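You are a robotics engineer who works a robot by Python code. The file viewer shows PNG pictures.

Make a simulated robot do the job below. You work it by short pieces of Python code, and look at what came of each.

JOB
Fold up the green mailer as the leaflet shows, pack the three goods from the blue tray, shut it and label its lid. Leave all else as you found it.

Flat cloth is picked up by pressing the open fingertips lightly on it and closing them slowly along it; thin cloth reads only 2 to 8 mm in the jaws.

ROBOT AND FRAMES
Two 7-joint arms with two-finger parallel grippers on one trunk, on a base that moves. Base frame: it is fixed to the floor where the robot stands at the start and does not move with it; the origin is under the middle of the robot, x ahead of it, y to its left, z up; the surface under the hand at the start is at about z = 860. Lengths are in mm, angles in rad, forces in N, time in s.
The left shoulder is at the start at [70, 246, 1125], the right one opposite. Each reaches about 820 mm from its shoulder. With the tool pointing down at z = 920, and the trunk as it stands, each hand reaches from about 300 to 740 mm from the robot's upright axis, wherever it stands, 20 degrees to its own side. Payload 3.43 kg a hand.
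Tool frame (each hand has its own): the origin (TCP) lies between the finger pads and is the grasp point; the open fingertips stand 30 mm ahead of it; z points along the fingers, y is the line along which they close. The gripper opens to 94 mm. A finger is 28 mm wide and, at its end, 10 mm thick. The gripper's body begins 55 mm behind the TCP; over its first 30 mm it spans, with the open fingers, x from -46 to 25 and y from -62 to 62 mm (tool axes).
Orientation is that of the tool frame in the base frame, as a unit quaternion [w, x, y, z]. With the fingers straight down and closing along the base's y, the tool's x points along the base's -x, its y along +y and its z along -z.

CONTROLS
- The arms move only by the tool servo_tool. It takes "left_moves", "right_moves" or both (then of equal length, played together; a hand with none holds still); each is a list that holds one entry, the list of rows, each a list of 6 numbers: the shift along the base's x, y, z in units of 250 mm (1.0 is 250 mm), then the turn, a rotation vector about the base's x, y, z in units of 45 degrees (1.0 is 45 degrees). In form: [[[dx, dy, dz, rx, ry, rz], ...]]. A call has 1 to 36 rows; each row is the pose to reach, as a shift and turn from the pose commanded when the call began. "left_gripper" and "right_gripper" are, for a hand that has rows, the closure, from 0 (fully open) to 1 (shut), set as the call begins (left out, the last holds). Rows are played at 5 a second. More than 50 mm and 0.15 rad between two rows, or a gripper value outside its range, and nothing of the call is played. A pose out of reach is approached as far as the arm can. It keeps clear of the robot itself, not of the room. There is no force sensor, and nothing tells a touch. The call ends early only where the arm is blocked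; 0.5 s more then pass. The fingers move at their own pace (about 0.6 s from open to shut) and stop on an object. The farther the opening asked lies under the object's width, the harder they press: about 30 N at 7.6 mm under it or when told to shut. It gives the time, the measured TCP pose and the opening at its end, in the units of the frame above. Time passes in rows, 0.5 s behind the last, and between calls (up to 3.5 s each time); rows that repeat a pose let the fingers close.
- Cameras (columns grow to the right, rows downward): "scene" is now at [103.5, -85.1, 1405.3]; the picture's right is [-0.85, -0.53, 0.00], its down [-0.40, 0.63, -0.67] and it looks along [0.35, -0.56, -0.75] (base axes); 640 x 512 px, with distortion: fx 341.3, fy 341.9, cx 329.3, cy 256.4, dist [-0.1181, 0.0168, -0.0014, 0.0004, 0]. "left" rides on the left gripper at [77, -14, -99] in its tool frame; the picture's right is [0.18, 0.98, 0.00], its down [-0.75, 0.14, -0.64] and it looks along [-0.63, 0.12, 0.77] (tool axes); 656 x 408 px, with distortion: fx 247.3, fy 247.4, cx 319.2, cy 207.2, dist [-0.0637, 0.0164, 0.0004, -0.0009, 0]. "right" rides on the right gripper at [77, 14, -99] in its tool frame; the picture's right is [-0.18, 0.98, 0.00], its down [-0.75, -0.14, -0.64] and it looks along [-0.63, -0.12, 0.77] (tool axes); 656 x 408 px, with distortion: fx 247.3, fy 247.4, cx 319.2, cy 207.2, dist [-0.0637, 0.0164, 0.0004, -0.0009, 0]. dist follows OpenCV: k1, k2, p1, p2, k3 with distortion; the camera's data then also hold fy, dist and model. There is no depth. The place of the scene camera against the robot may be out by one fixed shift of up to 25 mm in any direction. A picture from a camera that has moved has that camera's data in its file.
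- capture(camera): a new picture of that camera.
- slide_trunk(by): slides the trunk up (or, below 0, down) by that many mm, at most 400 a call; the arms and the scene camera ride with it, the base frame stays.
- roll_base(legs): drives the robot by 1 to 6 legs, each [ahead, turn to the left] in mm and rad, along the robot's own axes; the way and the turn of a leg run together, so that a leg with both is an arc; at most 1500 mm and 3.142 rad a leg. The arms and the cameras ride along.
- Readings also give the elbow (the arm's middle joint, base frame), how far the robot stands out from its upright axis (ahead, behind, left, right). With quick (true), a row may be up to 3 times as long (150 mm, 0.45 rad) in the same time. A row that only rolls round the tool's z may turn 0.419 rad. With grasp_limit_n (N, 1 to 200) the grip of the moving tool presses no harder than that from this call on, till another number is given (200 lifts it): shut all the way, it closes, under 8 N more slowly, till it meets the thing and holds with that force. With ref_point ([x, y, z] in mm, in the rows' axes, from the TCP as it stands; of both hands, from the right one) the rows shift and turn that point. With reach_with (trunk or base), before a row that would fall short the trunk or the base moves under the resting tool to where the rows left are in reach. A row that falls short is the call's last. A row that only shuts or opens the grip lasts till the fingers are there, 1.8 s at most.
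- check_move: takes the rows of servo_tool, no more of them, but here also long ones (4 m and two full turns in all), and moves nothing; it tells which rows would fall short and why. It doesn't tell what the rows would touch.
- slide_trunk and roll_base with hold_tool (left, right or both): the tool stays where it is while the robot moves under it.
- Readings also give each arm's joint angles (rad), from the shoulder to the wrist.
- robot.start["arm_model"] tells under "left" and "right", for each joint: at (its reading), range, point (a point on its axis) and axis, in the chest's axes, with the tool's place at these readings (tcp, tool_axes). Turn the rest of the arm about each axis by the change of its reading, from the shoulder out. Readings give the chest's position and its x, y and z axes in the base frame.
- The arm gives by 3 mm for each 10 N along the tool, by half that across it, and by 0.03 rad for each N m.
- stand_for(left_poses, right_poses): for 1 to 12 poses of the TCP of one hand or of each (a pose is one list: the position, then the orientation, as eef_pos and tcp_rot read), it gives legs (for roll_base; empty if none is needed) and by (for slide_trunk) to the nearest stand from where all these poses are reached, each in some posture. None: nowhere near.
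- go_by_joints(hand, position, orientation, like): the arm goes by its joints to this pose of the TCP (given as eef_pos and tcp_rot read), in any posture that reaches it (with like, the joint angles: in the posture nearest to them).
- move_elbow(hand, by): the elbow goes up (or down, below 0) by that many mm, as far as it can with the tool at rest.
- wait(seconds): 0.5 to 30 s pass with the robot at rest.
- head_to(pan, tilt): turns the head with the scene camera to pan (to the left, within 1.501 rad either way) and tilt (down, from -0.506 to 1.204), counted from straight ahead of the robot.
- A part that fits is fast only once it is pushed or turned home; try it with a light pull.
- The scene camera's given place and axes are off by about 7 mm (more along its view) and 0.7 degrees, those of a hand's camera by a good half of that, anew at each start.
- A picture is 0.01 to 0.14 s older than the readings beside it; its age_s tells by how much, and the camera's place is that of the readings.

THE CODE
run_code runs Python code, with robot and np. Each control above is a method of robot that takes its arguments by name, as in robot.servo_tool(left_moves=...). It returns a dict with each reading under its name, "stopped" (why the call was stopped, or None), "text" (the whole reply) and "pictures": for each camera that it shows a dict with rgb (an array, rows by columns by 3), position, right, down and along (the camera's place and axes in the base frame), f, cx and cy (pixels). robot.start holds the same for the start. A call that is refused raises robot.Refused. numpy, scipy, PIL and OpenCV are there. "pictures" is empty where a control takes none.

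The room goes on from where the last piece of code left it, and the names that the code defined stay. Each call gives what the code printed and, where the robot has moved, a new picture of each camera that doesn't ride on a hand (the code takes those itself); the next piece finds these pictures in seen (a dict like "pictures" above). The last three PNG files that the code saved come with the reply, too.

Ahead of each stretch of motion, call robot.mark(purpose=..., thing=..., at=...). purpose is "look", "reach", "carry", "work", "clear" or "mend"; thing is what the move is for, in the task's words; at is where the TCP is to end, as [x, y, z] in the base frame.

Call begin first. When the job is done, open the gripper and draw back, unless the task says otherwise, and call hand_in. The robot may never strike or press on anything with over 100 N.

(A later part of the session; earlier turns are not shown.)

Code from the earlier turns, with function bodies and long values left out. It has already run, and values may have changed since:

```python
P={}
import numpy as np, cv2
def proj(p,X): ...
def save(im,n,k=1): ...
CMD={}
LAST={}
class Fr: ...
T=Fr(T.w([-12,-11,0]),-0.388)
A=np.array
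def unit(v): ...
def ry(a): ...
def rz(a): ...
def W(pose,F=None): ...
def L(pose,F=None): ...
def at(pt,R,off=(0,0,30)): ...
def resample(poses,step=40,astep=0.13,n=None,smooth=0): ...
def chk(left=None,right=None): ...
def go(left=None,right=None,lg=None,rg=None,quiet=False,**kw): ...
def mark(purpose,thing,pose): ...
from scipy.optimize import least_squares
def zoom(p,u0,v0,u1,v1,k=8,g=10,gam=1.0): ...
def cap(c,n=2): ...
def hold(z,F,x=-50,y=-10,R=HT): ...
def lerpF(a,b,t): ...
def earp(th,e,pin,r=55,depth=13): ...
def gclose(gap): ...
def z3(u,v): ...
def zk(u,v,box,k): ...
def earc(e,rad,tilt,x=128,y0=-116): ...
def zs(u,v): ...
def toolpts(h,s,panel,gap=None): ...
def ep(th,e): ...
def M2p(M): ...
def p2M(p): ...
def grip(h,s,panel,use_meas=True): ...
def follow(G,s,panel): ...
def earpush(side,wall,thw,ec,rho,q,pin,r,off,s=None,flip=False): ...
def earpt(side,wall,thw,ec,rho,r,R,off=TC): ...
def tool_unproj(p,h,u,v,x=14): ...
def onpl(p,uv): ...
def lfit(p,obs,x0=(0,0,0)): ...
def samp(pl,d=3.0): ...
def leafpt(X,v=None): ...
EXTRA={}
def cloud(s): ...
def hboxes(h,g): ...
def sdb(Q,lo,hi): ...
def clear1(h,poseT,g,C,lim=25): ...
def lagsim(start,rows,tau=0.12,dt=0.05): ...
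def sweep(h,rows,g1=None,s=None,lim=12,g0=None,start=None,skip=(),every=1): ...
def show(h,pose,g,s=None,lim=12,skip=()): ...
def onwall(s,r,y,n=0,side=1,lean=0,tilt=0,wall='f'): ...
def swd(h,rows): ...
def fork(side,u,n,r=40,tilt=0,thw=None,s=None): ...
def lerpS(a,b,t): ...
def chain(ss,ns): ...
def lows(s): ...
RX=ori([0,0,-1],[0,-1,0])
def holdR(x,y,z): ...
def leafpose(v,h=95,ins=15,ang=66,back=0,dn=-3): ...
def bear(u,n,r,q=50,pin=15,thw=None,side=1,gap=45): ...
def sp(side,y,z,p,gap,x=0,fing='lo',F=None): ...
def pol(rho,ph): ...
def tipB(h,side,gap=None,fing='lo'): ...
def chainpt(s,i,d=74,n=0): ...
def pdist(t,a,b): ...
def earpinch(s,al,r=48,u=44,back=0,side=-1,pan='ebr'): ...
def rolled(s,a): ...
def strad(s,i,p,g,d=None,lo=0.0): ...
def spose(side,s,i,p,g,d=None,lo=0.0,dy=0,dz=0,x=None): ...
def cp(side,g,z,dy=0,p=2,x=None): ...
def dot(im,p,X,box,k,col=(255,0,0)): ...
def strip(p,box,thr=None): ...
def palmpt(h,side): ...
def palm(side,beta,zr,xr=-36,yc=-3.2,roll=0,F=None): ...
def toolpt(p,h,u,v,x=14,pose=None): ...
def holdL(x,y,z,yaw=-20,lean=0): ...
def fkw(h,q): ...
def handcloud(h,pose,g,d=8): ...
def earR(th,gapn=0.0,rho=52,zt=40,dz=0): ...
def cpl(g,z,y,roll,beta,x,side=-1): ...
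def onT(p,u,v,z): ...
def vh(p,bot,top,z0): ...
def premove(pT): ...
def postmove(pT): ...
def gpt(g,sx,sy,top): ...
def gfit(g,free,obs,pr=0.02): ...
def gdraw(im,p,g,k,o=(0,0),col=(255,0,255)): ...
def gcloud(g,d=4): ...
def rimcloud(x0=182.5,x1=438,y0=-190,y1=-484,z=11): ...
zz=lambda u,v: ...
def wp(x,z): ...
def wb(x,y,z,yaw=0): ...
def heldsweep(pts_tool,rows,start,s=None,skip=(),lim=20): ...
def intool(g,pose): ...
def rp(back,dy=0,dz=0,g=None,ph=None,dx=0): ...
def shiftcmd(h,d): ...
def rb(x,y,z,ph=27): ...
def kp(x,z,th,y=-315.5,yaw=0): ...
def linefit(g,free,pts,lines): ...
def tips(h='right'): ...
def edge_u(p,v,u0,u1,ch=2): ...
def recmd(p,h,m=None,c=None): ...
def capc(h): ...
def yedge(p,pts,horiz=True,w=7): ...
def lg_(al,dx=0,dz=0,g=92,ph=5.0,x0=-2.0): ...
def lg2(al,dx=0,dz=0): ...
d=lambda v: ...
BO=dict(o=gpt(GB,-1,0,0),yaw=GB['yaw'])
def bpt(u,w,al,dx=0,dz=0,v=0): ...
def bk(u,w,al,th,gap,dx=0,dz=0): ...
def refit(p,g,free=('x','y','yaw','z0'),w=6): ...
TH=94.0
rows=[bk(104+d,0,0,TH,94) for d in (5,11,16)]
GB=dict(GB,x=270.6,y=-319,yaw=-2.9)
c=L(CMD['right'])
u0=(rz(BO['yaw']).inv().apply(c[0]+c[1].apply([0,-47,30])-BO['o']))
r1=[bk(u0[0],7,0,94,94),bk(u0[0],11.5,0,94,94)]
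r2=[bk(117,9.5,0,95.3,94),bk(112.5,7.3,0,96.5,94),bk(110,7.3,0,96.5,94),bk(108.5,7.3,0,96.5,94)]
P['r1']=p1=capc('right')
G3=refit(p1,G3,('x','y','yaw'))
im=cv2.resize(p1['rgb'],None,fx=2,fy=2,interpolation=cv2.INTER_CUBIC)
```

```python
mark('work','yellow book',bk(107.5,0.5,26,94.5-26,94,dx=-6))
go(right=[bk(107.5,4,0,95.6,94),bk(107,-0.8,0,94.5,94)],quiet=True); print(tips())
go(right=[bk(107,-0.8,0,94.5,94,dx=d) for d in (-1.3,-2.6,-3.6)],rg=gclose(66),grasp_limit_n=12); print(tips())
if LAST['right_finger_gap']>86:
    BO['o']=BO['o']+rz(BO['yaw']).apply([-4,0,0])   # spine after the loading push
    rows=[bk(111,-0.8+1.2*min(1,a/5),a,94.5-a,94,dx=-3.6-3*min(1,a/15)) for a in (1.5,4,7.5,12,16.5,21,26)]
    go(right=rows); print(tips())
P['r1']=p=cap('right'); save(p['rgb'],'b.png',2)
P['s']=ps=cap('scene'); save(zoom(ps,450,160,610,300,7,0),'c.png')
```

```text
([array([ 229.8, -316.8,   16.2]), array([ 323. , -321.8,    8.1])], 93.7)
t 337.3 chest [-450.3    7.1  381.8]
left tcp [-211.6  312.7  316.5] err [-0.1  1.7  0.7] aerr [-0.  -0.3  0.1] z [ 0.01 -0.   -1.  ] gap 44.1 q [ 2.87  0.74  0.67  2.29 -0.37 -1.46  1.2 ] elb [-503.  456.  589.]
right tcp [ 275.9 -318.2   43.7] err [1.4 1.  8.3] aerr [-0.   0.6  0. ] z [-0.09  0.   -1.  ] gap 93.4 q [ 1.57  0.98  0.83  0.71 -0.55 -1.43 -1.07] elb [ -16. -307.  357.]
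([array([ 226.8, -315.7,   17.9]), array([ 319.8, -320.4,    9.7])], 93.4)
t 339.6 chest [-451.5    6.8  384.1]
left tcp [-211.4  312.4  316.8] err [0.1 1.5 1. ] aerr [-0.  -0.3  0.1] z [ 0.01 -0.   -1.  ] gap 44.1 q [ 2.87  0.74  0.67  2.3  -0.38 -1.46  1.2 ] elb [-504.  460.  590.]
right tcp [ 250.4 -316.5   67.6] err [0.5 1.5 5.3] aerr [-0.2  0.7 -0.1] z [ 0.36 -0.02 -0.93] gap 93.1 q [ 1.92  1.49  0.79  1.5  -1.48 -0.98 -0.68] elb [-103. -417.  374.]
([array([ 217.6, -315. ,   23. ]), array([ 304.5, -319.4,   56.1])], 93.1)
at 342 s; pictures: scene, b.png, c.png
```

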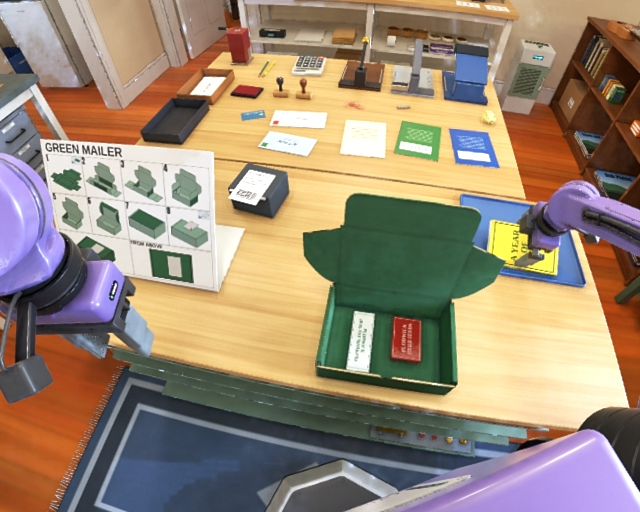

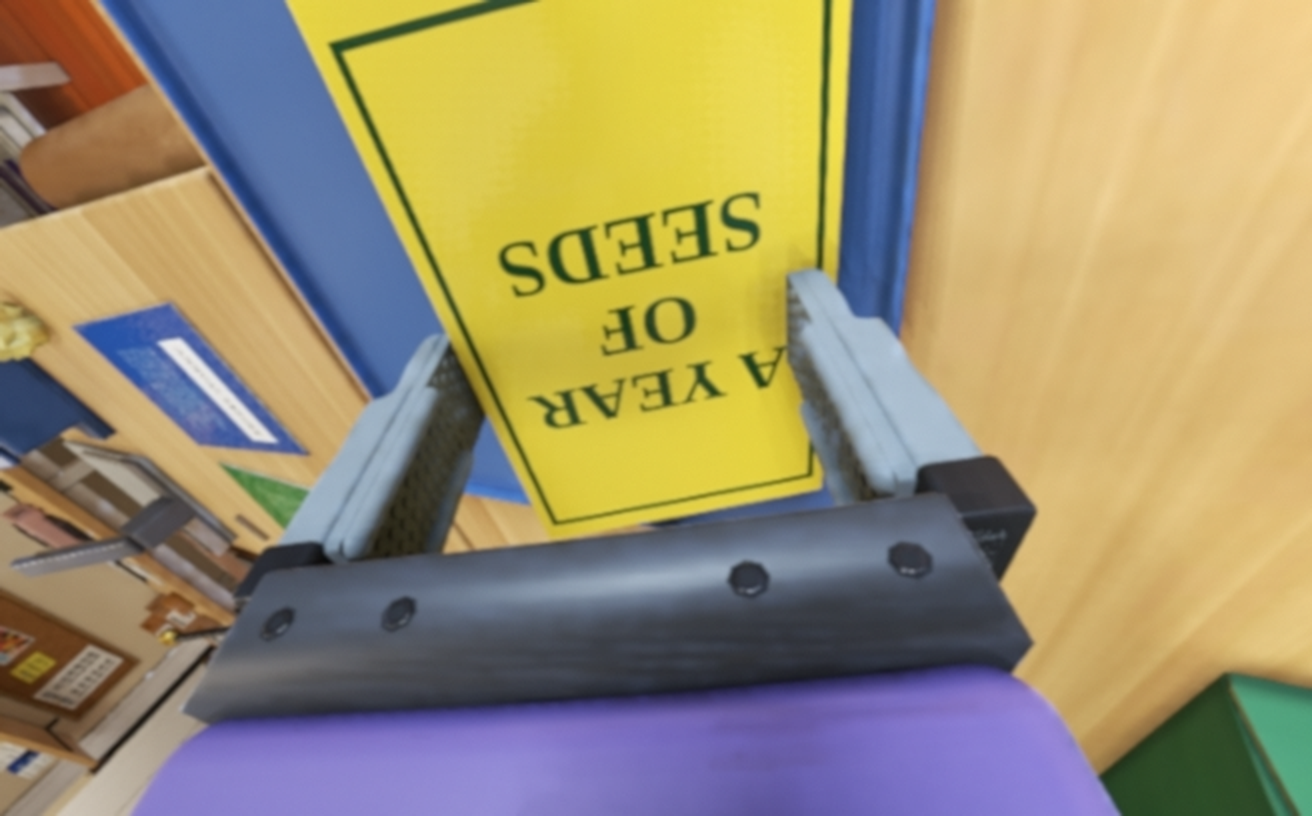

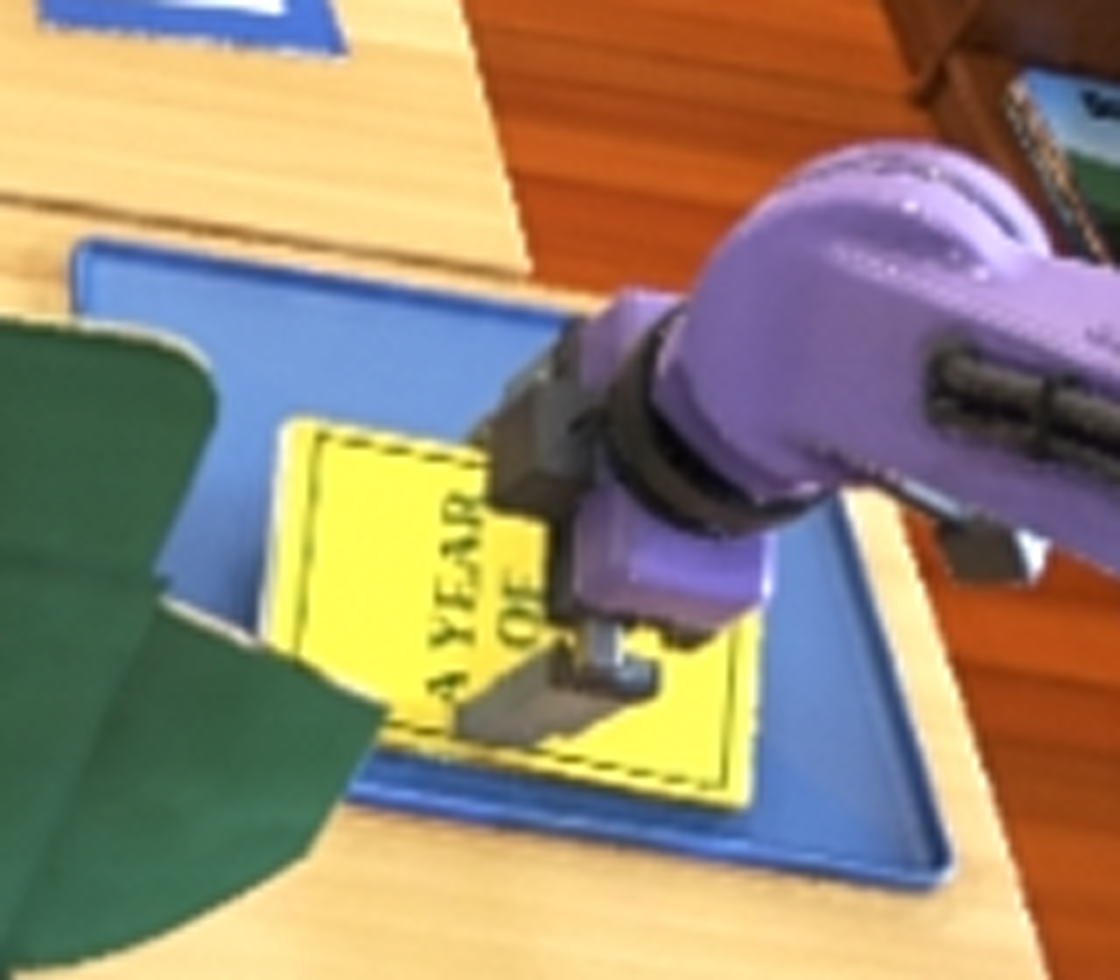

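```python
p=P['r1']
for v in (20,60,100,140):
    u=edge_u(p,v,440,480); print(v,round(u,1),onT(p,u,v,11).round(1))
BO['o']=A([208.3,-316+0.0,2.6]); 
c=L(CMD['right']); ft=c[0]+c[1].apply([0,-47,30]); q=rz(BO['yaw']).inv().apply(ft-BO['o']); BO['o']=BO['o']+rz(BO['yaw']).apply([0,q[1],0]); a=np.radians(26)
print('cmd far tip in book frame',q[0]*np.cos(a)+q[2]*np.sin(a),-q[0]*np.sin(a)+q[2]*np.cos(a),BO)
def tipup(a,R=22):
    s=np.sin(np.radians(a)); c=np.cos(np.radians(a))
    return bk(111-R*s/6.7,6.0-R*c/2.75,a,94.5-a,94,dx=7*np.clip((a-40)/28,0,1))
print(L(tipup(26))[0],c[0])
rows=[tipup(a,R) for a,R in zip((33,40,47,54,61,68,75),(19,20,21,22,22,22,22))]
sweep('right',rows,skip=('book',),lim=20); print(swd('right',rows)); chk(right=rows)
```

```text
20 465.3 [ 185.  -372.7   11. ]
60 461.4 [ 185.2 -357.5   11. ]
100 457.3 [ 185.5 -339.5   11. ]
140 452.5 [ 186.  -317.9   11. ]
cmd far tip in book frame 108.14485222514008 1.7579709041672018 {'o': array([ 208.30788147, -315.84441741,    2.6       ]), 'yaw': -2.9}
[ 252.52073178 -318.08414378   60.24528151] [ 249.95911582 -317.95437792   62.27460605]
right 7 rows: f+/rim 3.0[10.0], f+/table 9.5[10.0]
[471, 447, 429, 414, 404, 398, 397]
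every row is in reach
at 345 s; pictures: scene
```

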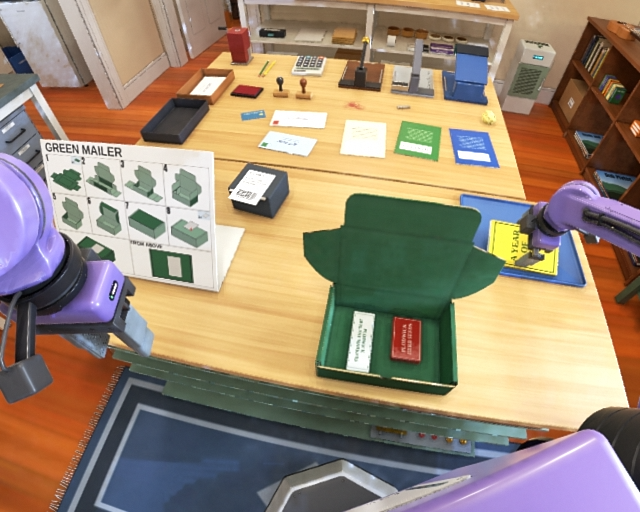

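```python
rows=[tipup(a,R) for a,R in zip((33,40,47,54,61,68,75),(15,18,20,21,21,21,21))]
mark('work','yellow book',rows[-1])
go(right=rows); print(tips())
P['r1']=p=cap('right'); save(p['rgb'],'b.png',2)
P['s']=ps=cap('scene'); save(zoom(ps,450,160,610,300,7,0),'c.png')
```

```text
t 348.7 chest [-450.5    5.9  382. ]
left tcp [-211.7  313.2  316.7] err [-0.2  2.2  0.9] aerr [-0.  -0.3  0.1] z [ 0.01 -0.   -1.  ] gap 44.1 q [ 2.87  0.74  0.68  2.29 -0.37 -1.47  1.2 ] elb [-502.  454.  585.]
right tcp [ 196.7 -312.3   80.3] err [1.3 2.9 6.7] aerr [-0.1 -1.1  0.3] z [ 0.95 -0.04 -0.32] gap 84.2 q [ 1.86  0.28 -0.59  1.95 -0.56  1.58 -1.53] elb [  10. -150.  430.]
([array([ 211.9, -313. ,   30.9]), array([ 238.4, -314.1,  110.8])], 84.2)
at 352 s; pictures: scene, b.png, c.png
```

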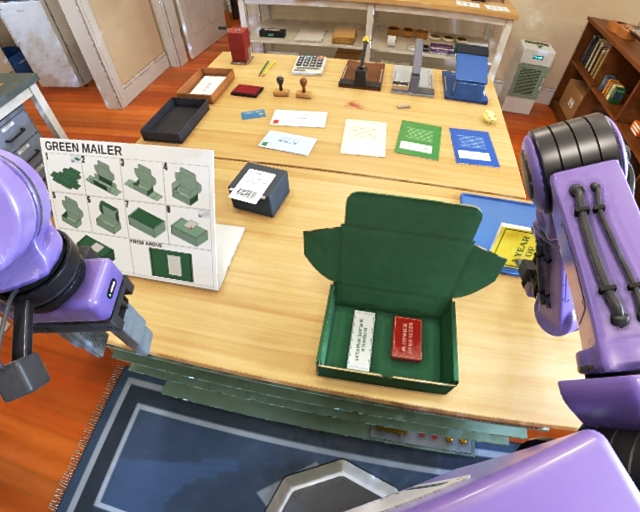

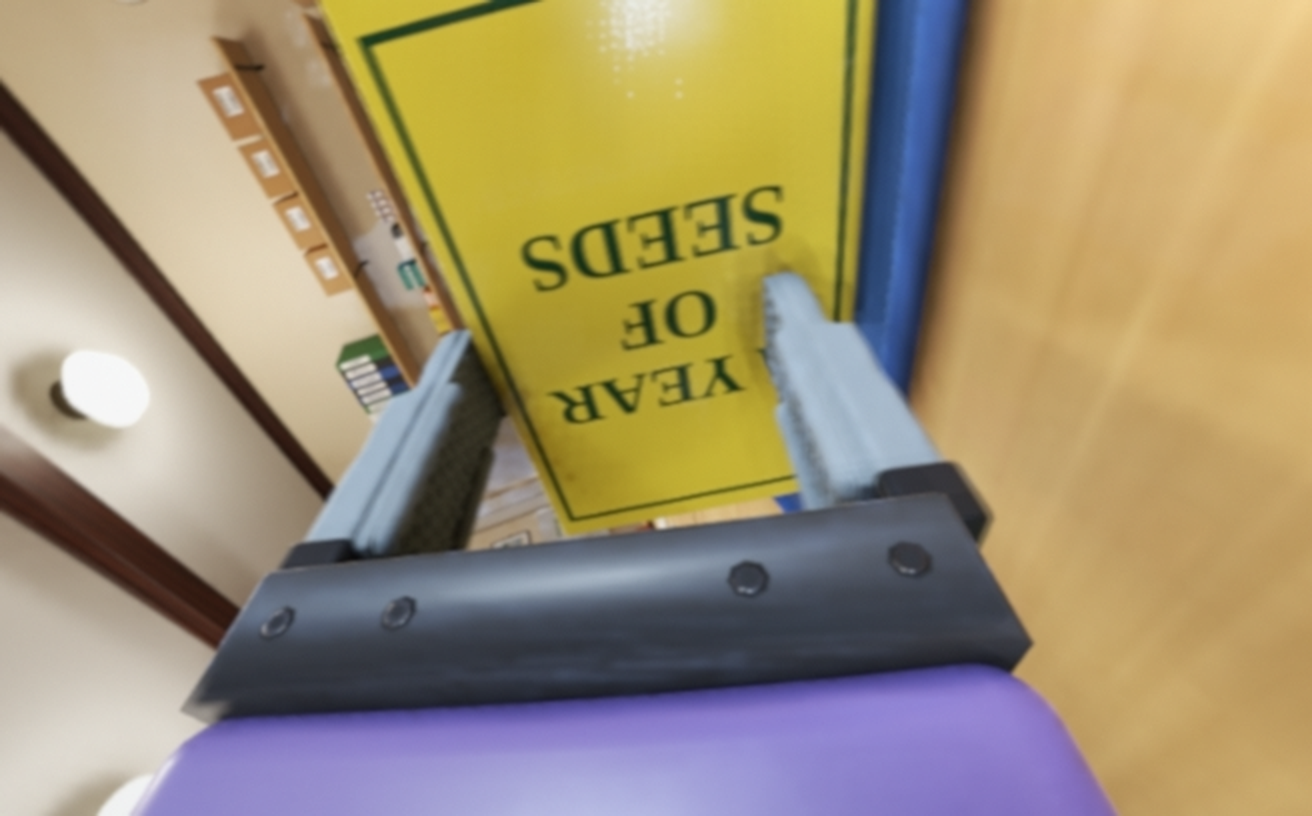

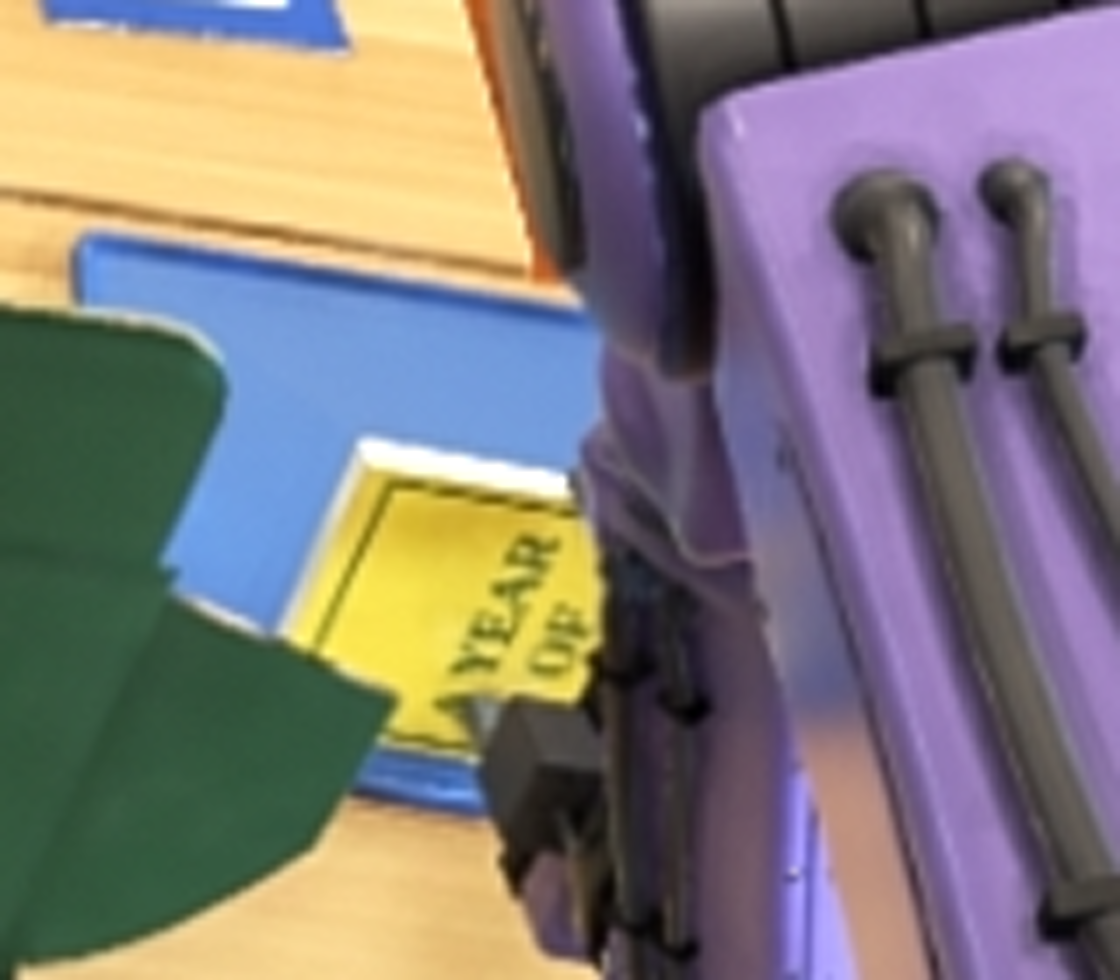

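```python
def bpose(b,u,v,w):
    a=np.radians(b['al']); return A([b['x'],b['y'],b['z']])+rz(b['yaw']).apply([u*np.cos(a)-w*np.sin(a),v,u*np.sin(a)+w*np.cos(a)])
def bdraw(im,p,b,k,o=(0,0)):
    for w,col in ((0,(0,255,255)),(13.4,(255,0,255))):
        X=A([bpose(b,u,v,w) for u,v in ((0,-85),(0,85),(110,85),(110,-85),(0,-85))]); Z=np.vstack([np.linspace(a,c,12) for a,c in zip(X[:-1],X[1:])]); uv=(proj(p,T.w(Z))-o+0.5)*k-0.5
        for a,c in zip(uv[:-1],uv[1:]):
            if np.isfinite(a).all() and np.isfinite(c).all() and abs(a).max()<5000 and abs(c).max()<5000: cv2.line(im,tuple(int(v*16) for v in a),tuple(int(v*16) for v in c),col,1,cv2.LINE_AA,4)
    return im
def bfit(b,free,lines,pts=(),pr=0.03):
    def f(v):
        t=dict(b); t.update(zip(free,v)); o=[(proj(p_,T.w(bpose(t,*c)))-uv)*w for p_,c,uv,w in pts]
        for p_,a,c,uvs in lines:
            Z=proj(p_,T.w(np.linspace(bpose(t,*a),bpose(t,*c),160))); Z=Z[np.isfinite(Z).all(1)]
            for uv in uvs:
                i=min(np.argmin(np.linalg.norm(Z-uv,axis=1)),len(Z)-2); d=unit(Z[i+1]-Z[i]); e=A(uv)-Z[i]; o.append([d[0]*e[1]-d[1]*e[0]])
        return np.r_[np.concatenate(o),pr*(v-[b[k] for k in free])]
    r=least_squares(f,[float(b[k]) for k in free],diff_step=1e-4); t=dict(b); t.update(zip(free,map(float,r.x)))
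    print({k:round(t[k],1) for k in t},'res',r.fun[:-len(free)].round(1)); return t
p=P['r1']; BK=dict(x=215,y=-319,z=2.6,yaw=-2.9,al=75)
far=yedge(p,[(168,15),(180,45),(195,78),(212,115),(262,222),(272,243)],w=6); near=yedge(p,[(437,10),(435,50),(432,90),(429,135)],w=6); lft=yedge(p,[(295,264),(320,260),(360,253),(385,249)],False,4)
print(np.round(far,1),np.round(near,1),np.round(lft,1))
BK=bfit(BK,['x','y','yaw','al','z'],[(p,(110,-85,13.4),(110,85,13.4),far),(p,(0,-85,13.4),(0,85,13.4),near),(p,(0,85,13.4),(110,85,13.4),lft)])
im=cv2.resize(p['rgb'],None,fx=2,fy=2,interpolation=cv2.INTER_CUBIC); save(bdraw(im,p,BK,2),'b.png')
ps=P['s']; save(bdraw(zoom(ps,470,200,560,290,11,0),ps,BK,11,(470,200)),'c.png')
for t in tips()[0]:
    q=rz(BK['yaw']).inv().apply(t-[BK['x'],BK['y'],BK['z']]); a=np.radians(BK['al']); print('u,w',q[0]*np.cos(a)+q[2]*np.sin(a),-q[0]*np.sin(a)+q[2]*np.cos(a))
```

```text
[[165.6  15. ]
 [179.4  45. ]
 [193.7  78. ]
 [211.5 115. ]
 [261.6 222. ]
 [271.3 243. ]] [[436.5  10. ]
 [433.6  50. ]
 [430.8  90. ]
 [427.7 135. ]] [[295.  265.5]
 [320.  260.6]
 [360.  252.5]
 [385.  247.3]]
{'x': 224.0, 'y': -316.3, 'z': 1.6, 'yaw': -2.4, 'al': 77.4} res [ 0.1 -0.   0.6 -0.2 -0.5 -0.3  0.1  0.1  0.1 -0.4  0.  -0.  -0.   0. ]
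u,w 25.925504303622297 18.358063660711327
u,w 109.68204245485259 9.854455074857222
at 352 s; pictures: b.png, c.png
```

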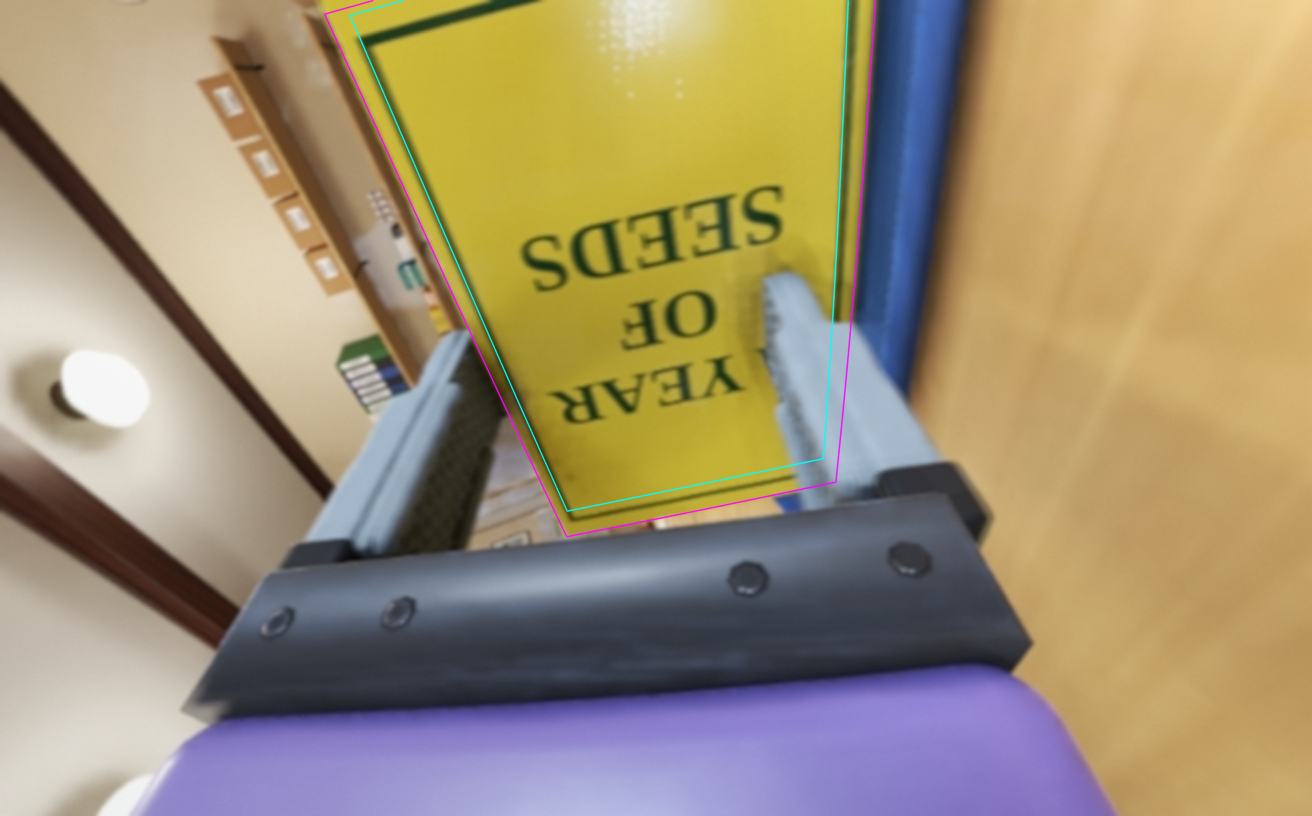

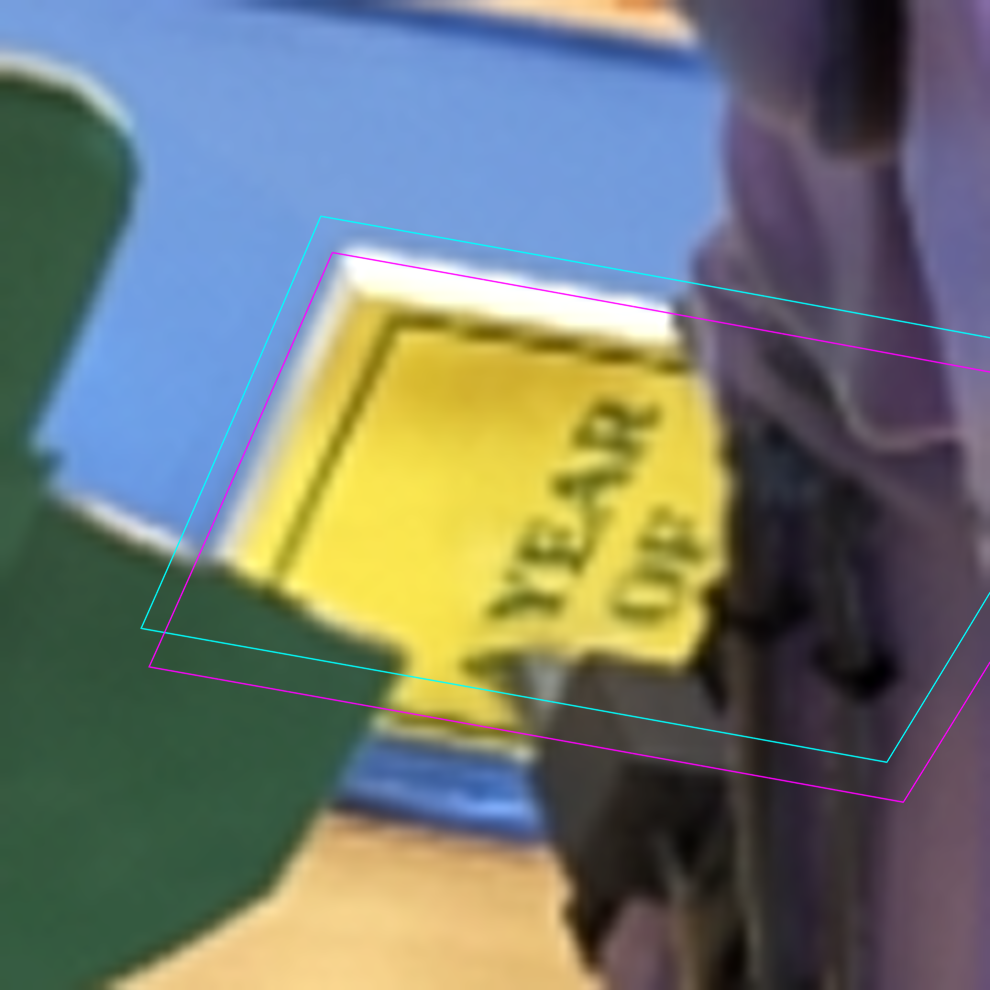

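```python
c=L(CMD['right']); D=rz(-2.6).apply([-1,0,0])
rows=[W((c[0]+D*d+[0,0,dz],c[1])) for d,dz in ((4,0.8),(10,1.5),(16,1.9),(21,2),(24,2))]
sweep('right',rows,skip=('book',),lim=20)
mark('work','yellow book',rows[-1])
go(right=rows); print(tips())
P['r1']=p=cap('right'); P['s']=ps=cap('scene')
def bmeas(p,b,ts=((0.03,0.1,0.2,0.3,0.75,0.9),(0.05,0.13,0.22,0.3),(0.6,0.75,0.9,0.35)),w=8):
    lines=[]
    for (a,c,hz),tt in zip((((110,-85,13.4),(110,85,13.4),True),((0,-85,13.4),(0,85,13.4),True),((0,85,13.4),(110,85,13.4),False)),ts):
        uv=proj(p,T.w([bpose(b,*a)*(1-t)+bpose(b,*c)*t for t in tt])); ww=w if hz else 5; uv=[q for q in uv if w<q[0]<650-w and (1 if hz else w)<q[1]<400]
        if uv: lines.append((p,a,c,yedge(p,uv,hz,ww)))
    return lines
B2=dict(BK,al=90)
B2=bfit(B2,['x','y','yaw','al','z'],bmeas(p,B2)); B2=bfit(B2,['x','y','yaw','al','z'],bmeas(p,B2,w=5))
im=cv2.resize(p['rgb'],None,fx=2,fy=2,interpolation=cv2.INTER_CUBIC); save(bdraw(im,p,B2,2),'b.png')
save(bdraw(zoom(ps,470,200,560,290,11,0),ps,B2,11,(470,200)),'c.png')
```

```text
right 5 rows: f+/rim 5.4[3.2], f+/table 13.9[0.2]
t 353.6 chest [-452.5    7.5  381.8]
left tcp [-215.4  314.   316.7] err [-3.9  3.1  0.9] aerr [-0.  -0.3  0.1] z [ 0.01 -0.   -1.  ] gap 44.1 q [ 2.87  0.74  0.68  2.29 -0.37 -1.47  1.2 ] elb [-502.  454.  585.]
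right tcp [ 171.3 -312.9   85.4] err [-0.2  1.2  9.8] aerr [-0.2 -2.3  0. ] z [ 0.95 -0.05 -0.3 ] gap 73.8 q [ 1.84  0.25 -0.6   2.03 -0.58  1.7  -1.56] elb [   6. -141.  427.]
([array([ 189. , -313.8,   41.3]), array([ 210.8, -314.8,  111.8])], 73.8)
{'x': 223.6, 'y': -323.1, 'z': 0.6, 'yaw': 2.0, 'al': 90.7} res [ 4.7 -2.7 -2.8 -2.9  2.5  1.8 -0.8 -0.1  1.  -0.1 -0.1  0.1  0.1]
{'x': 221.1, 'y': -338.0, 'z': -0.2, 'yaw': 12.0, 'al': 91.2} res [ 0.2 -0.7 -1.4  1.6  0.7 -1.8  1.9  0.1 -0.1  0.  -0. ]
at 356 s; pictures: scene, b.png, c.png
```

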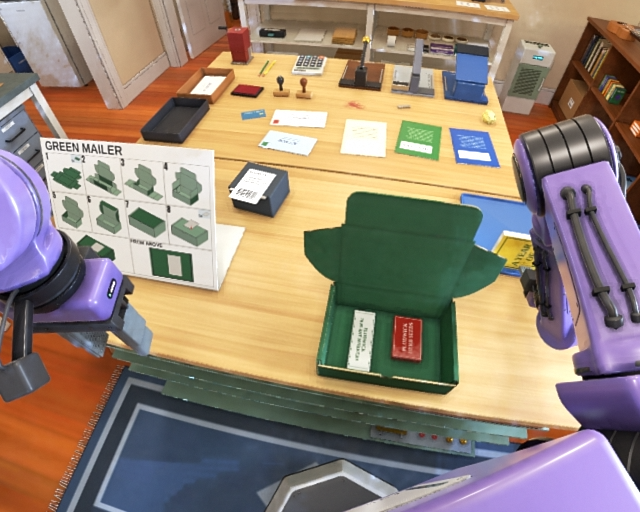

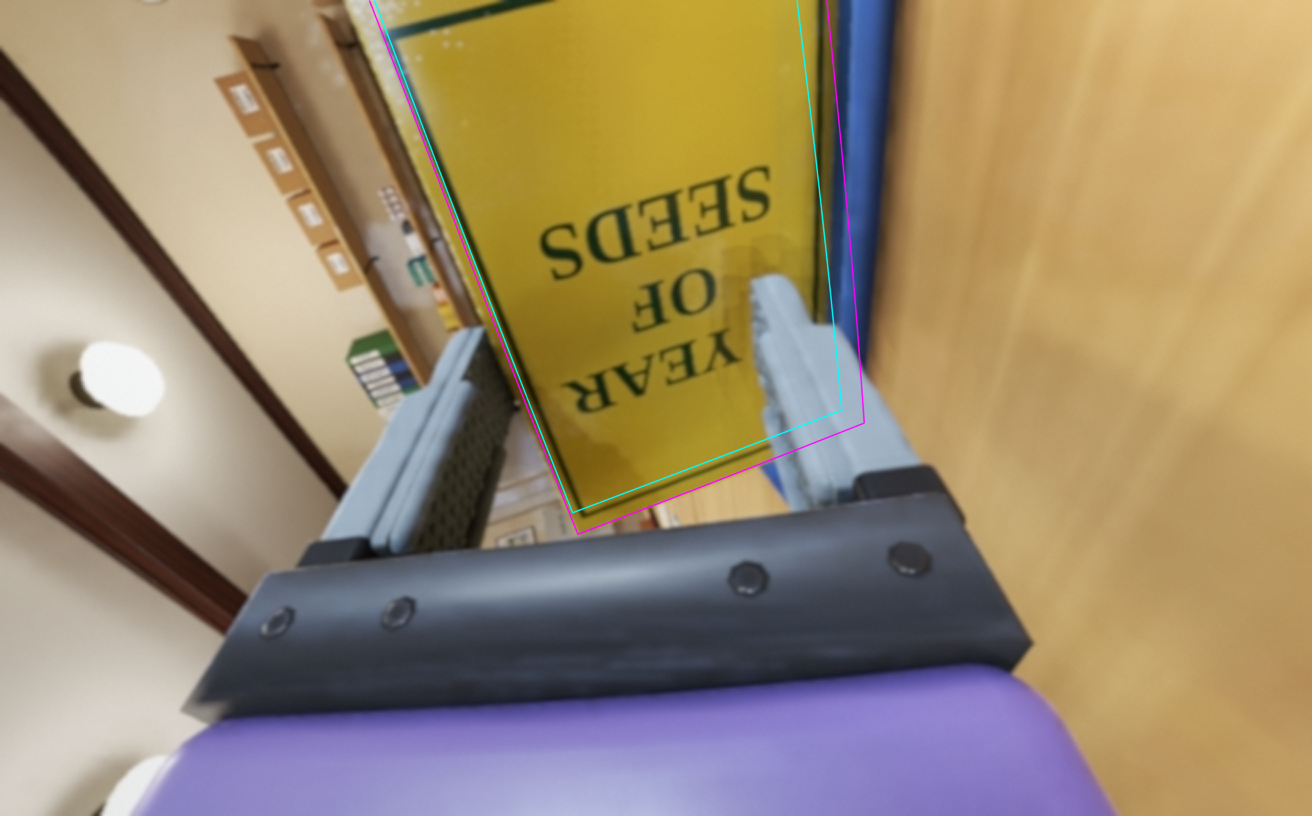

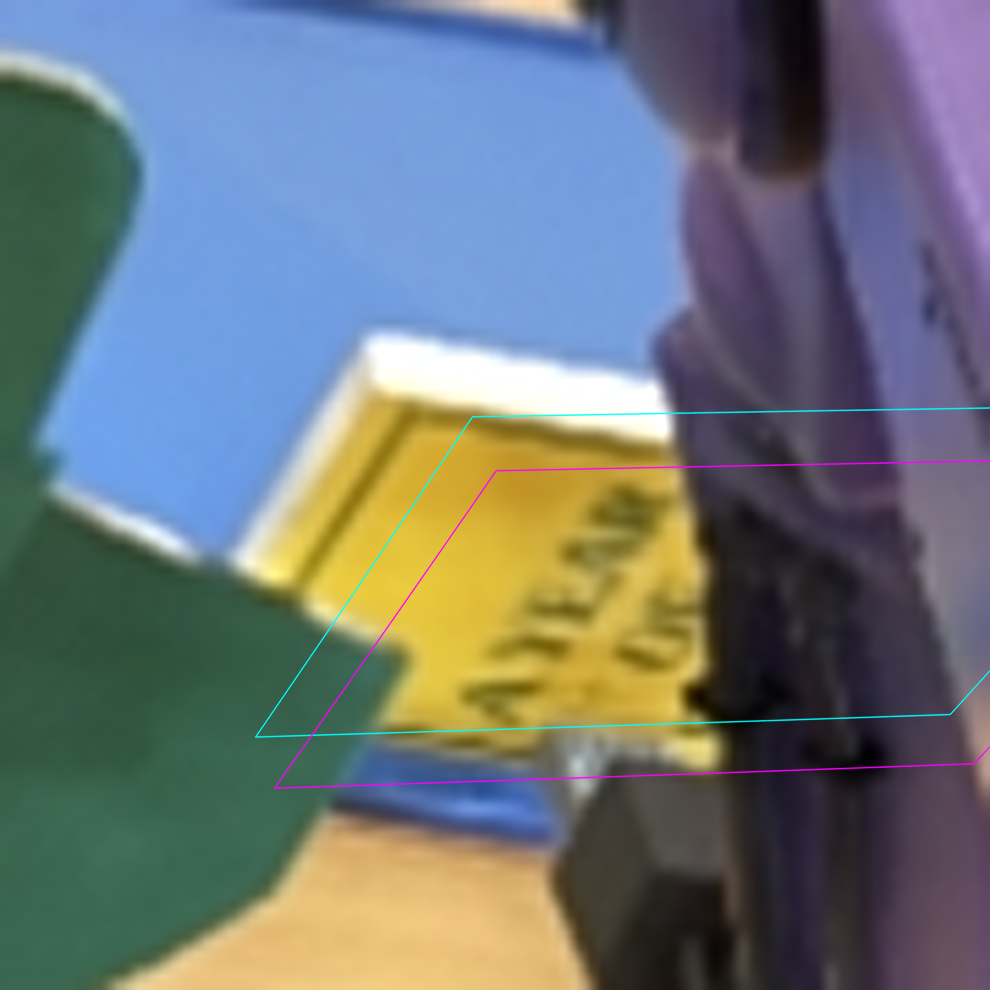

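```python
def dark(p,pts,horiz=True,w=6):
    o=[]
    for u,v in pts:
        u=int(round(u)); v=int(round(v)); im=p['rgb'].astype(float); s=im[...,0]
        seg=s[v-1:v+2,u-w:u+w+1].mean(0) if horiz else s[v-w:v+w+1,u-1:u+2].mean(1)
        i=int(np.argmin(seg[1:-1]))+1; c=i+0.5*(seg[i-1]-seg[i+1])/(seg[i-1]-2*seg[i]+seg[i+1])-w
        o.append((u+c,v) if horiz else (u,v+c))
    return o
# inset of the border from the flat-book picture
q=P['r']; g=dict(x=273.6,y=-316.9,yaw=-2.9)
for uv in dark(q,[(215,50),(240,115),(275,205)],w=4)+dark(q,[(401,20),(402,120)],w=4)+dark(q,[(310,232),(370,239),(230,20)],False,3):
    print(np.round(uv,1),rz(g['yaw']).inv().apply(onT(q,*uv,16)-[g['x'],g['y'],0]).round(1))
p=P['r1']
far=dark(p,[(205,40),(220,80),(238,120),(252,160),(275,213),(286,243)],w=4); near=dark(p,[(411,15),(410,60),(409,110),(408,150)],w=4); lft=dark(p,[(302,254),(330,244),(355,235),(378,226)],False,3); rgt=dark(p,[(210,14),(235,9),(255,5)],False,4)
print(np.round(far,1),np.round(near,1),np.round(lft,1),np.round(rgt,1))
```

```text
[216.2  50. ] [ 49.1 -65.1  16. ]
[241.7 115. ] [ 48.9 -27.6  16. ]
[277.2 205. ] [48.7 49.3 16. ]
[400.5  20. ] [-48.5 -62.8  16. ]
[401.2 120. ] [-49.  -19.9  16. ]
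[310.  230.8] [24.9 76.3 16. ]
[370.  238.5] [-27.2  75.5  16. ]
[230.   20.9] [ 33.7 -76.   16. ]
[[202.6  40. ]
 [218.5  80. ]
 [234.7 120. ]
 [250.9 160. ]
 [272.7 213. ]
 [285.2 243. ]] [[410.1  15. ]
 [409.5  60. ]
 [408.3 110. ]
 [407.3 150. ]] [[302.  253.7]
 [330.  243.2]
 [355.  233.8]
 [378.  225. ]] [[210.   13.2]
 [235.    6.8]
 [255.    1.5]]
at 356 s; pictures: none, as the robot has not moved
```

```python
w_=13.4
B2=bfit(dict(BK,al=90),['x','y','yaw','al','z'],[(p,(103.9,-85,w_),(103.9,85,w_),far),(p,(6.2,-85,w_),(6.2,85,w_),near),(p,(0,76,w_),(110,76,w_),lft),(p,(0,-76,w_),(110,-76,w_),rgt)])
im=cv2.resize(p['rgb'],None,fx=2,fy=2,interpolation=cv2.INTER_CUBIC); save(bdraw(im,p,B2,2),'b.png')
for t in tips()[0]:
    q=rz(B2['yaw']).inv().apply(t-[B2['x'],B2['y'],B2['z']]); a=np.radians(B2['al']); print('u,w',q[0]*np.cos(a)+q[2]*np.sin(a),-q[0]*np.sin(a)+q[2]*np.cos(a))
for v in (20,60,100,140):
    u=edge_u(p,v,435,460); print(v,round(u,1),onT(p,u,v,11).round(1))
c=L(CMD['right']); print(c[0]+c[1].apply([0,-33,30]))
```

```text
{'x': 220.1, 'y': -320.1, 'z': 3.5, 'yaw': -2.4, 'al': 90.3} res [-0.1 -0.  -0.   0.1  0.1  0.1  0.1 -0.1 -0.  -0.2 -0.1  0.   0.   0.2
 -0.2 -0.1  0.3]
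u,w 38.01720634458173 31.13246858411589
u,w 108.39151159045285 8.907750933646762
20 445.7 [ 176.9 -374.3   11. ]
60 443.5 [ 176.6 -359.4   11. ]
100 440.3 [ 176.9 -342.    11. ]
140 436.8 [ 177.2 -321.2   11. ]
[ 210.68436915 -316.09062935   96.73779258]
at 356 s; pictures: b.png
```

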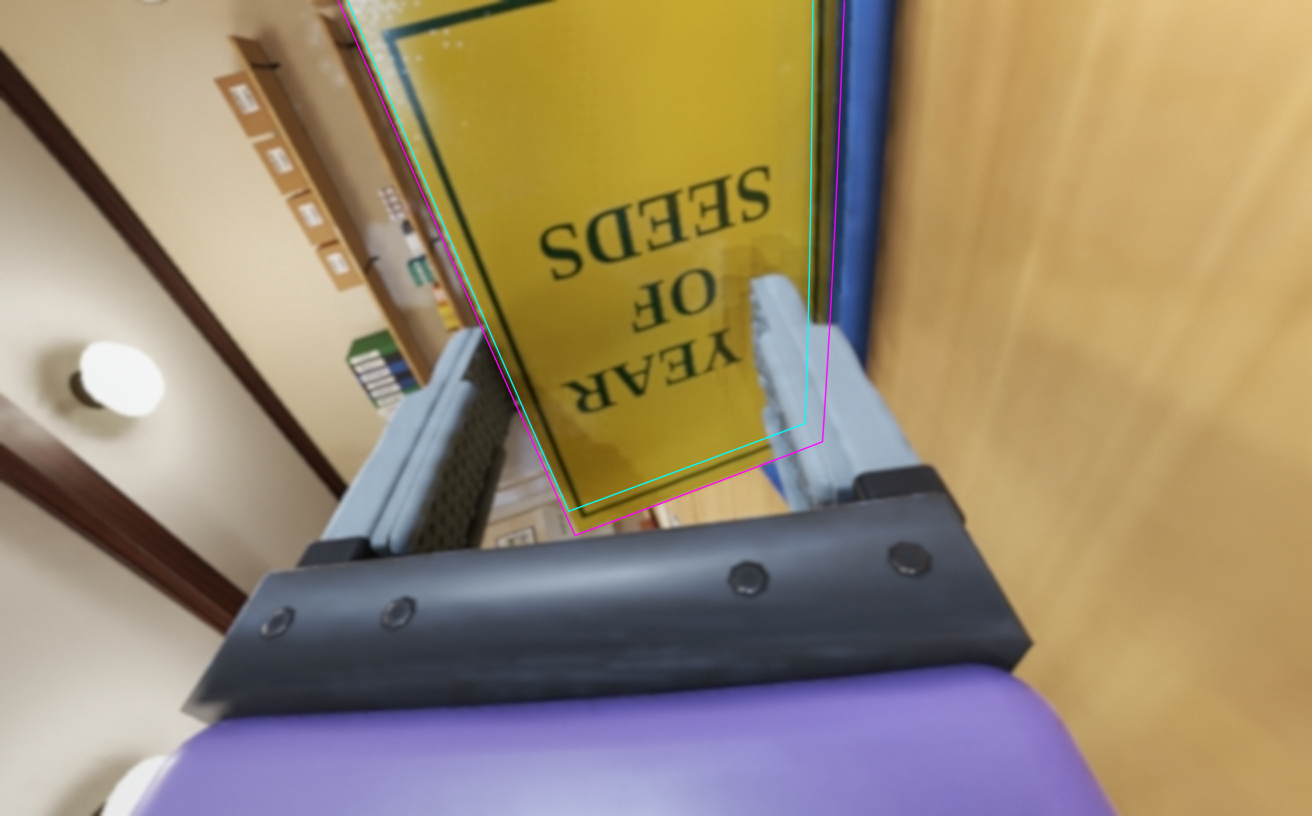

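```python
BK=dict(B2,al=90,z=3)
EXTRA['book']=A([bpose(BK,u,v,w) for u in np.linspace(0,110,29) for v in np.linspace(-85,85,44) for w in (0,6.7,13.4) if w!=6.7 or u in (0,110)])
c=L(CMD['right']); f0=c[0]+c[1].apply([0,-33,30])
def ft(x,z,th,y,gap=66): return W(at([x,y,z],rz(-2.4)*ry(-(90-th))*RX,(0,-gap/2,30)))
rows=[W((c[0]+[0,0,dz],c[1])) for dz in (6,12,18,24)]
for t in np.linspace(0.1,1,10):
    rows.append(ft(f0[0]+(246.5-f0[0])*t,122+10*np.sin(np.pi*min(t*1.2,1)/2)-(6 if t==1 else 0),19.5+70.5*t,f0[1]+(-321.5-f0[1])*t))
sweep('right',rows[4:],start=rows[3],g0=66,g1=66,lim=20); print(swd('right',rows)); 
mark('reach','yellow book',W((A([213.4,-320,102]),c[1])))
go(right=rows); print(tips())
P['r1']=p=capc('right'); P['s']=ps=cap('scene')
im=cv2.resize(p['rgb'],None,fx=2,fy=2,interpolation=cv2.INTER_CUBIC); save(bdraw(im,p,BK,2),'b.png')
```

```text
right 10 rows: f-/book 8.7[0.2], f+/book 19.2[0.2]
[374, 370, 367, 363, 356, 354, 358, 368, 383, 402, 425, 451, 479, 509]
t 359.7 chest [-447.8    6.7  381.3]
left tcp [-210.2  311.7  315.3] err [ 1.3  0.8 -0.5] aerr [ 0.  -0.1  0.1] z [ 0.01 -0.   -1.  ] gap 44.1 q [ 2.87  0.74  0.68  2.29 -0.37 -1.47  1.2 ] elb [-506.  455.  587.]
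right tcp [ 212.  -318.7  154.1] err [-1.5  1.4 -1.9] aerr [ 0.  -0.  -0.3] z [ 0.  0. -1.] gap 65.8 q [ 2.06  0.14 -0.95  1.44 -2.58  1.22  0.51] elb [ -16. -126.  493.]
([array([ 179.1, -317.2,  124.1]), array([ 244.9, -320.2,  124.1])], 65.8)
at 360 s; pictures: scene, b.png
```

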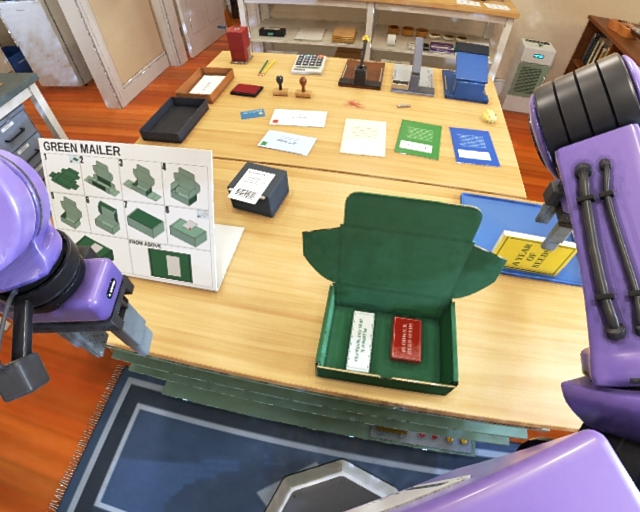

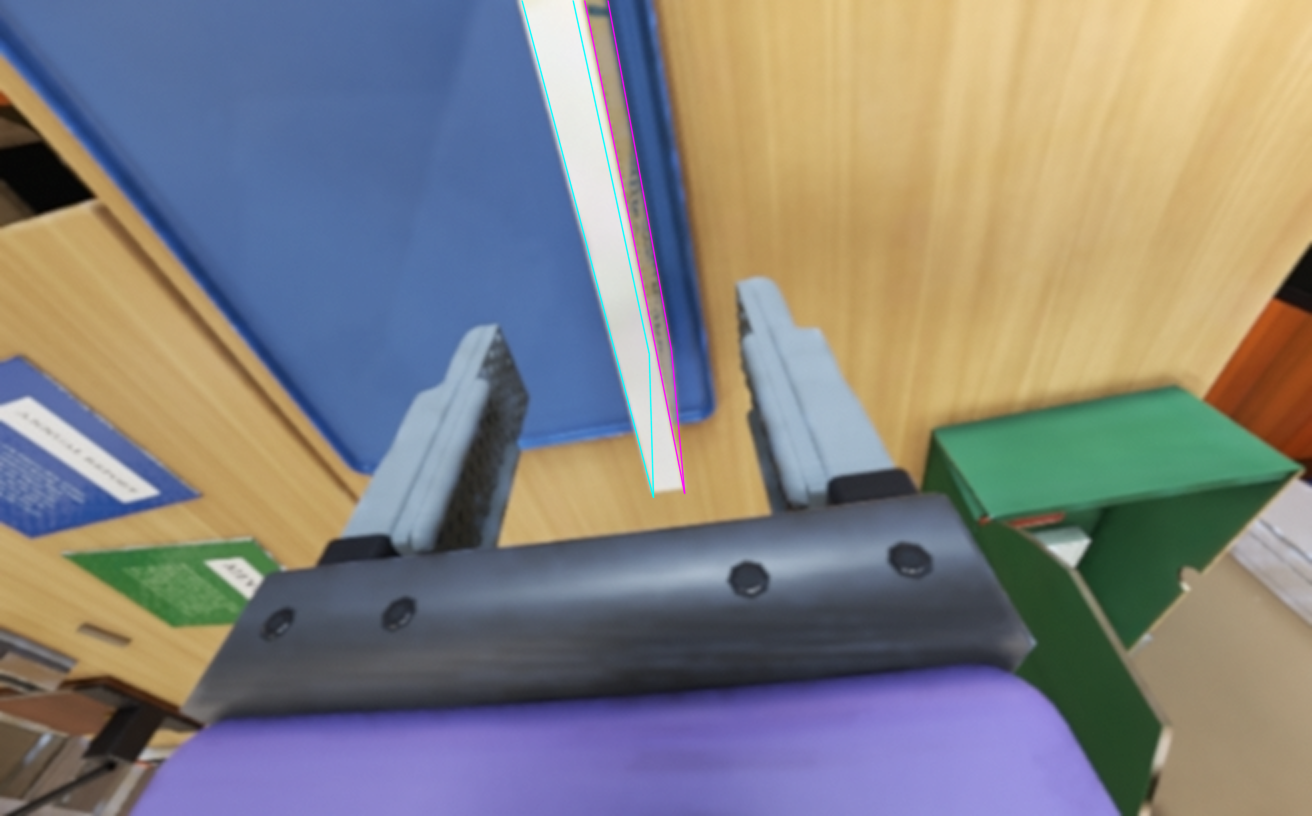

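```python
RB=rz(-2.4)*RX
g0=W((A([213.4,-320,113]),RB))
rows=resample([CMD['right'],g0],step=16)
sweep('right',rows,g0=66,g1=34,lim=20)
mark('reach','yellow book',g0)
go(right=rows,rg=gclose(34),grasp_limit_n=200,quiet=True)
go(right=[g0],rg=1.0); print(tips())
if 9<LAST['right_finger_gap']<17:
    up=W((A([190,-326,165]),RB))
    mark('carry','yellow book',up)
    go(right=[W((A([213.4,-320,124]),RB)),W((A([206,-322,146]),RB)),up])
P['r1']=p=capc('right'); save(p['rgb'],'b.png',2)
print(robot.start['arm_model']['right'] if False else [j['range'] for j in robot.start['arm_model']['right']['joints']] if 'joints' in robot.start['arm_model']['right'] else robot.start['arm_model']['right'].keys())
```

```text
right 3 rows: f+/book 10.2[2.0], f-/book 10.3[6.0]
t 361.4 chest [-449.2    5.9  380.1]
left tcp [-211.1  311.5  316.3] err [0.4 0.5 0.5] aerr [ 0.  -0.1  0.1] z [ 0.01 -0.   -1.  ] gap 44.1 q [ 2.87  0.74  0.68  2.29 -0.37 -1.47  1.2 ] elb [-503.  458.  587.]
right tcp [ 214.2 -322.3  110.9] err [ 0.8 -2.3 -2.1] aerr [-0.1  0.1  0. ] z [-0. -0. -1.] gap 18.1 q [ 1.97  0.19 -0.9   1.4  -2.5   1.15  0.5 ] elb [  -5. -134.  467.]
([array([ 205.1, -322. ,   80.9]), array([ 223.2, -322.7,   80.9])], 18.1)
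dict_keys(['at', 'range', 'point', 'axis', 'slides', 'tcp', 'tool_axes'])
at 361 s; pictures: scene, b.png
```

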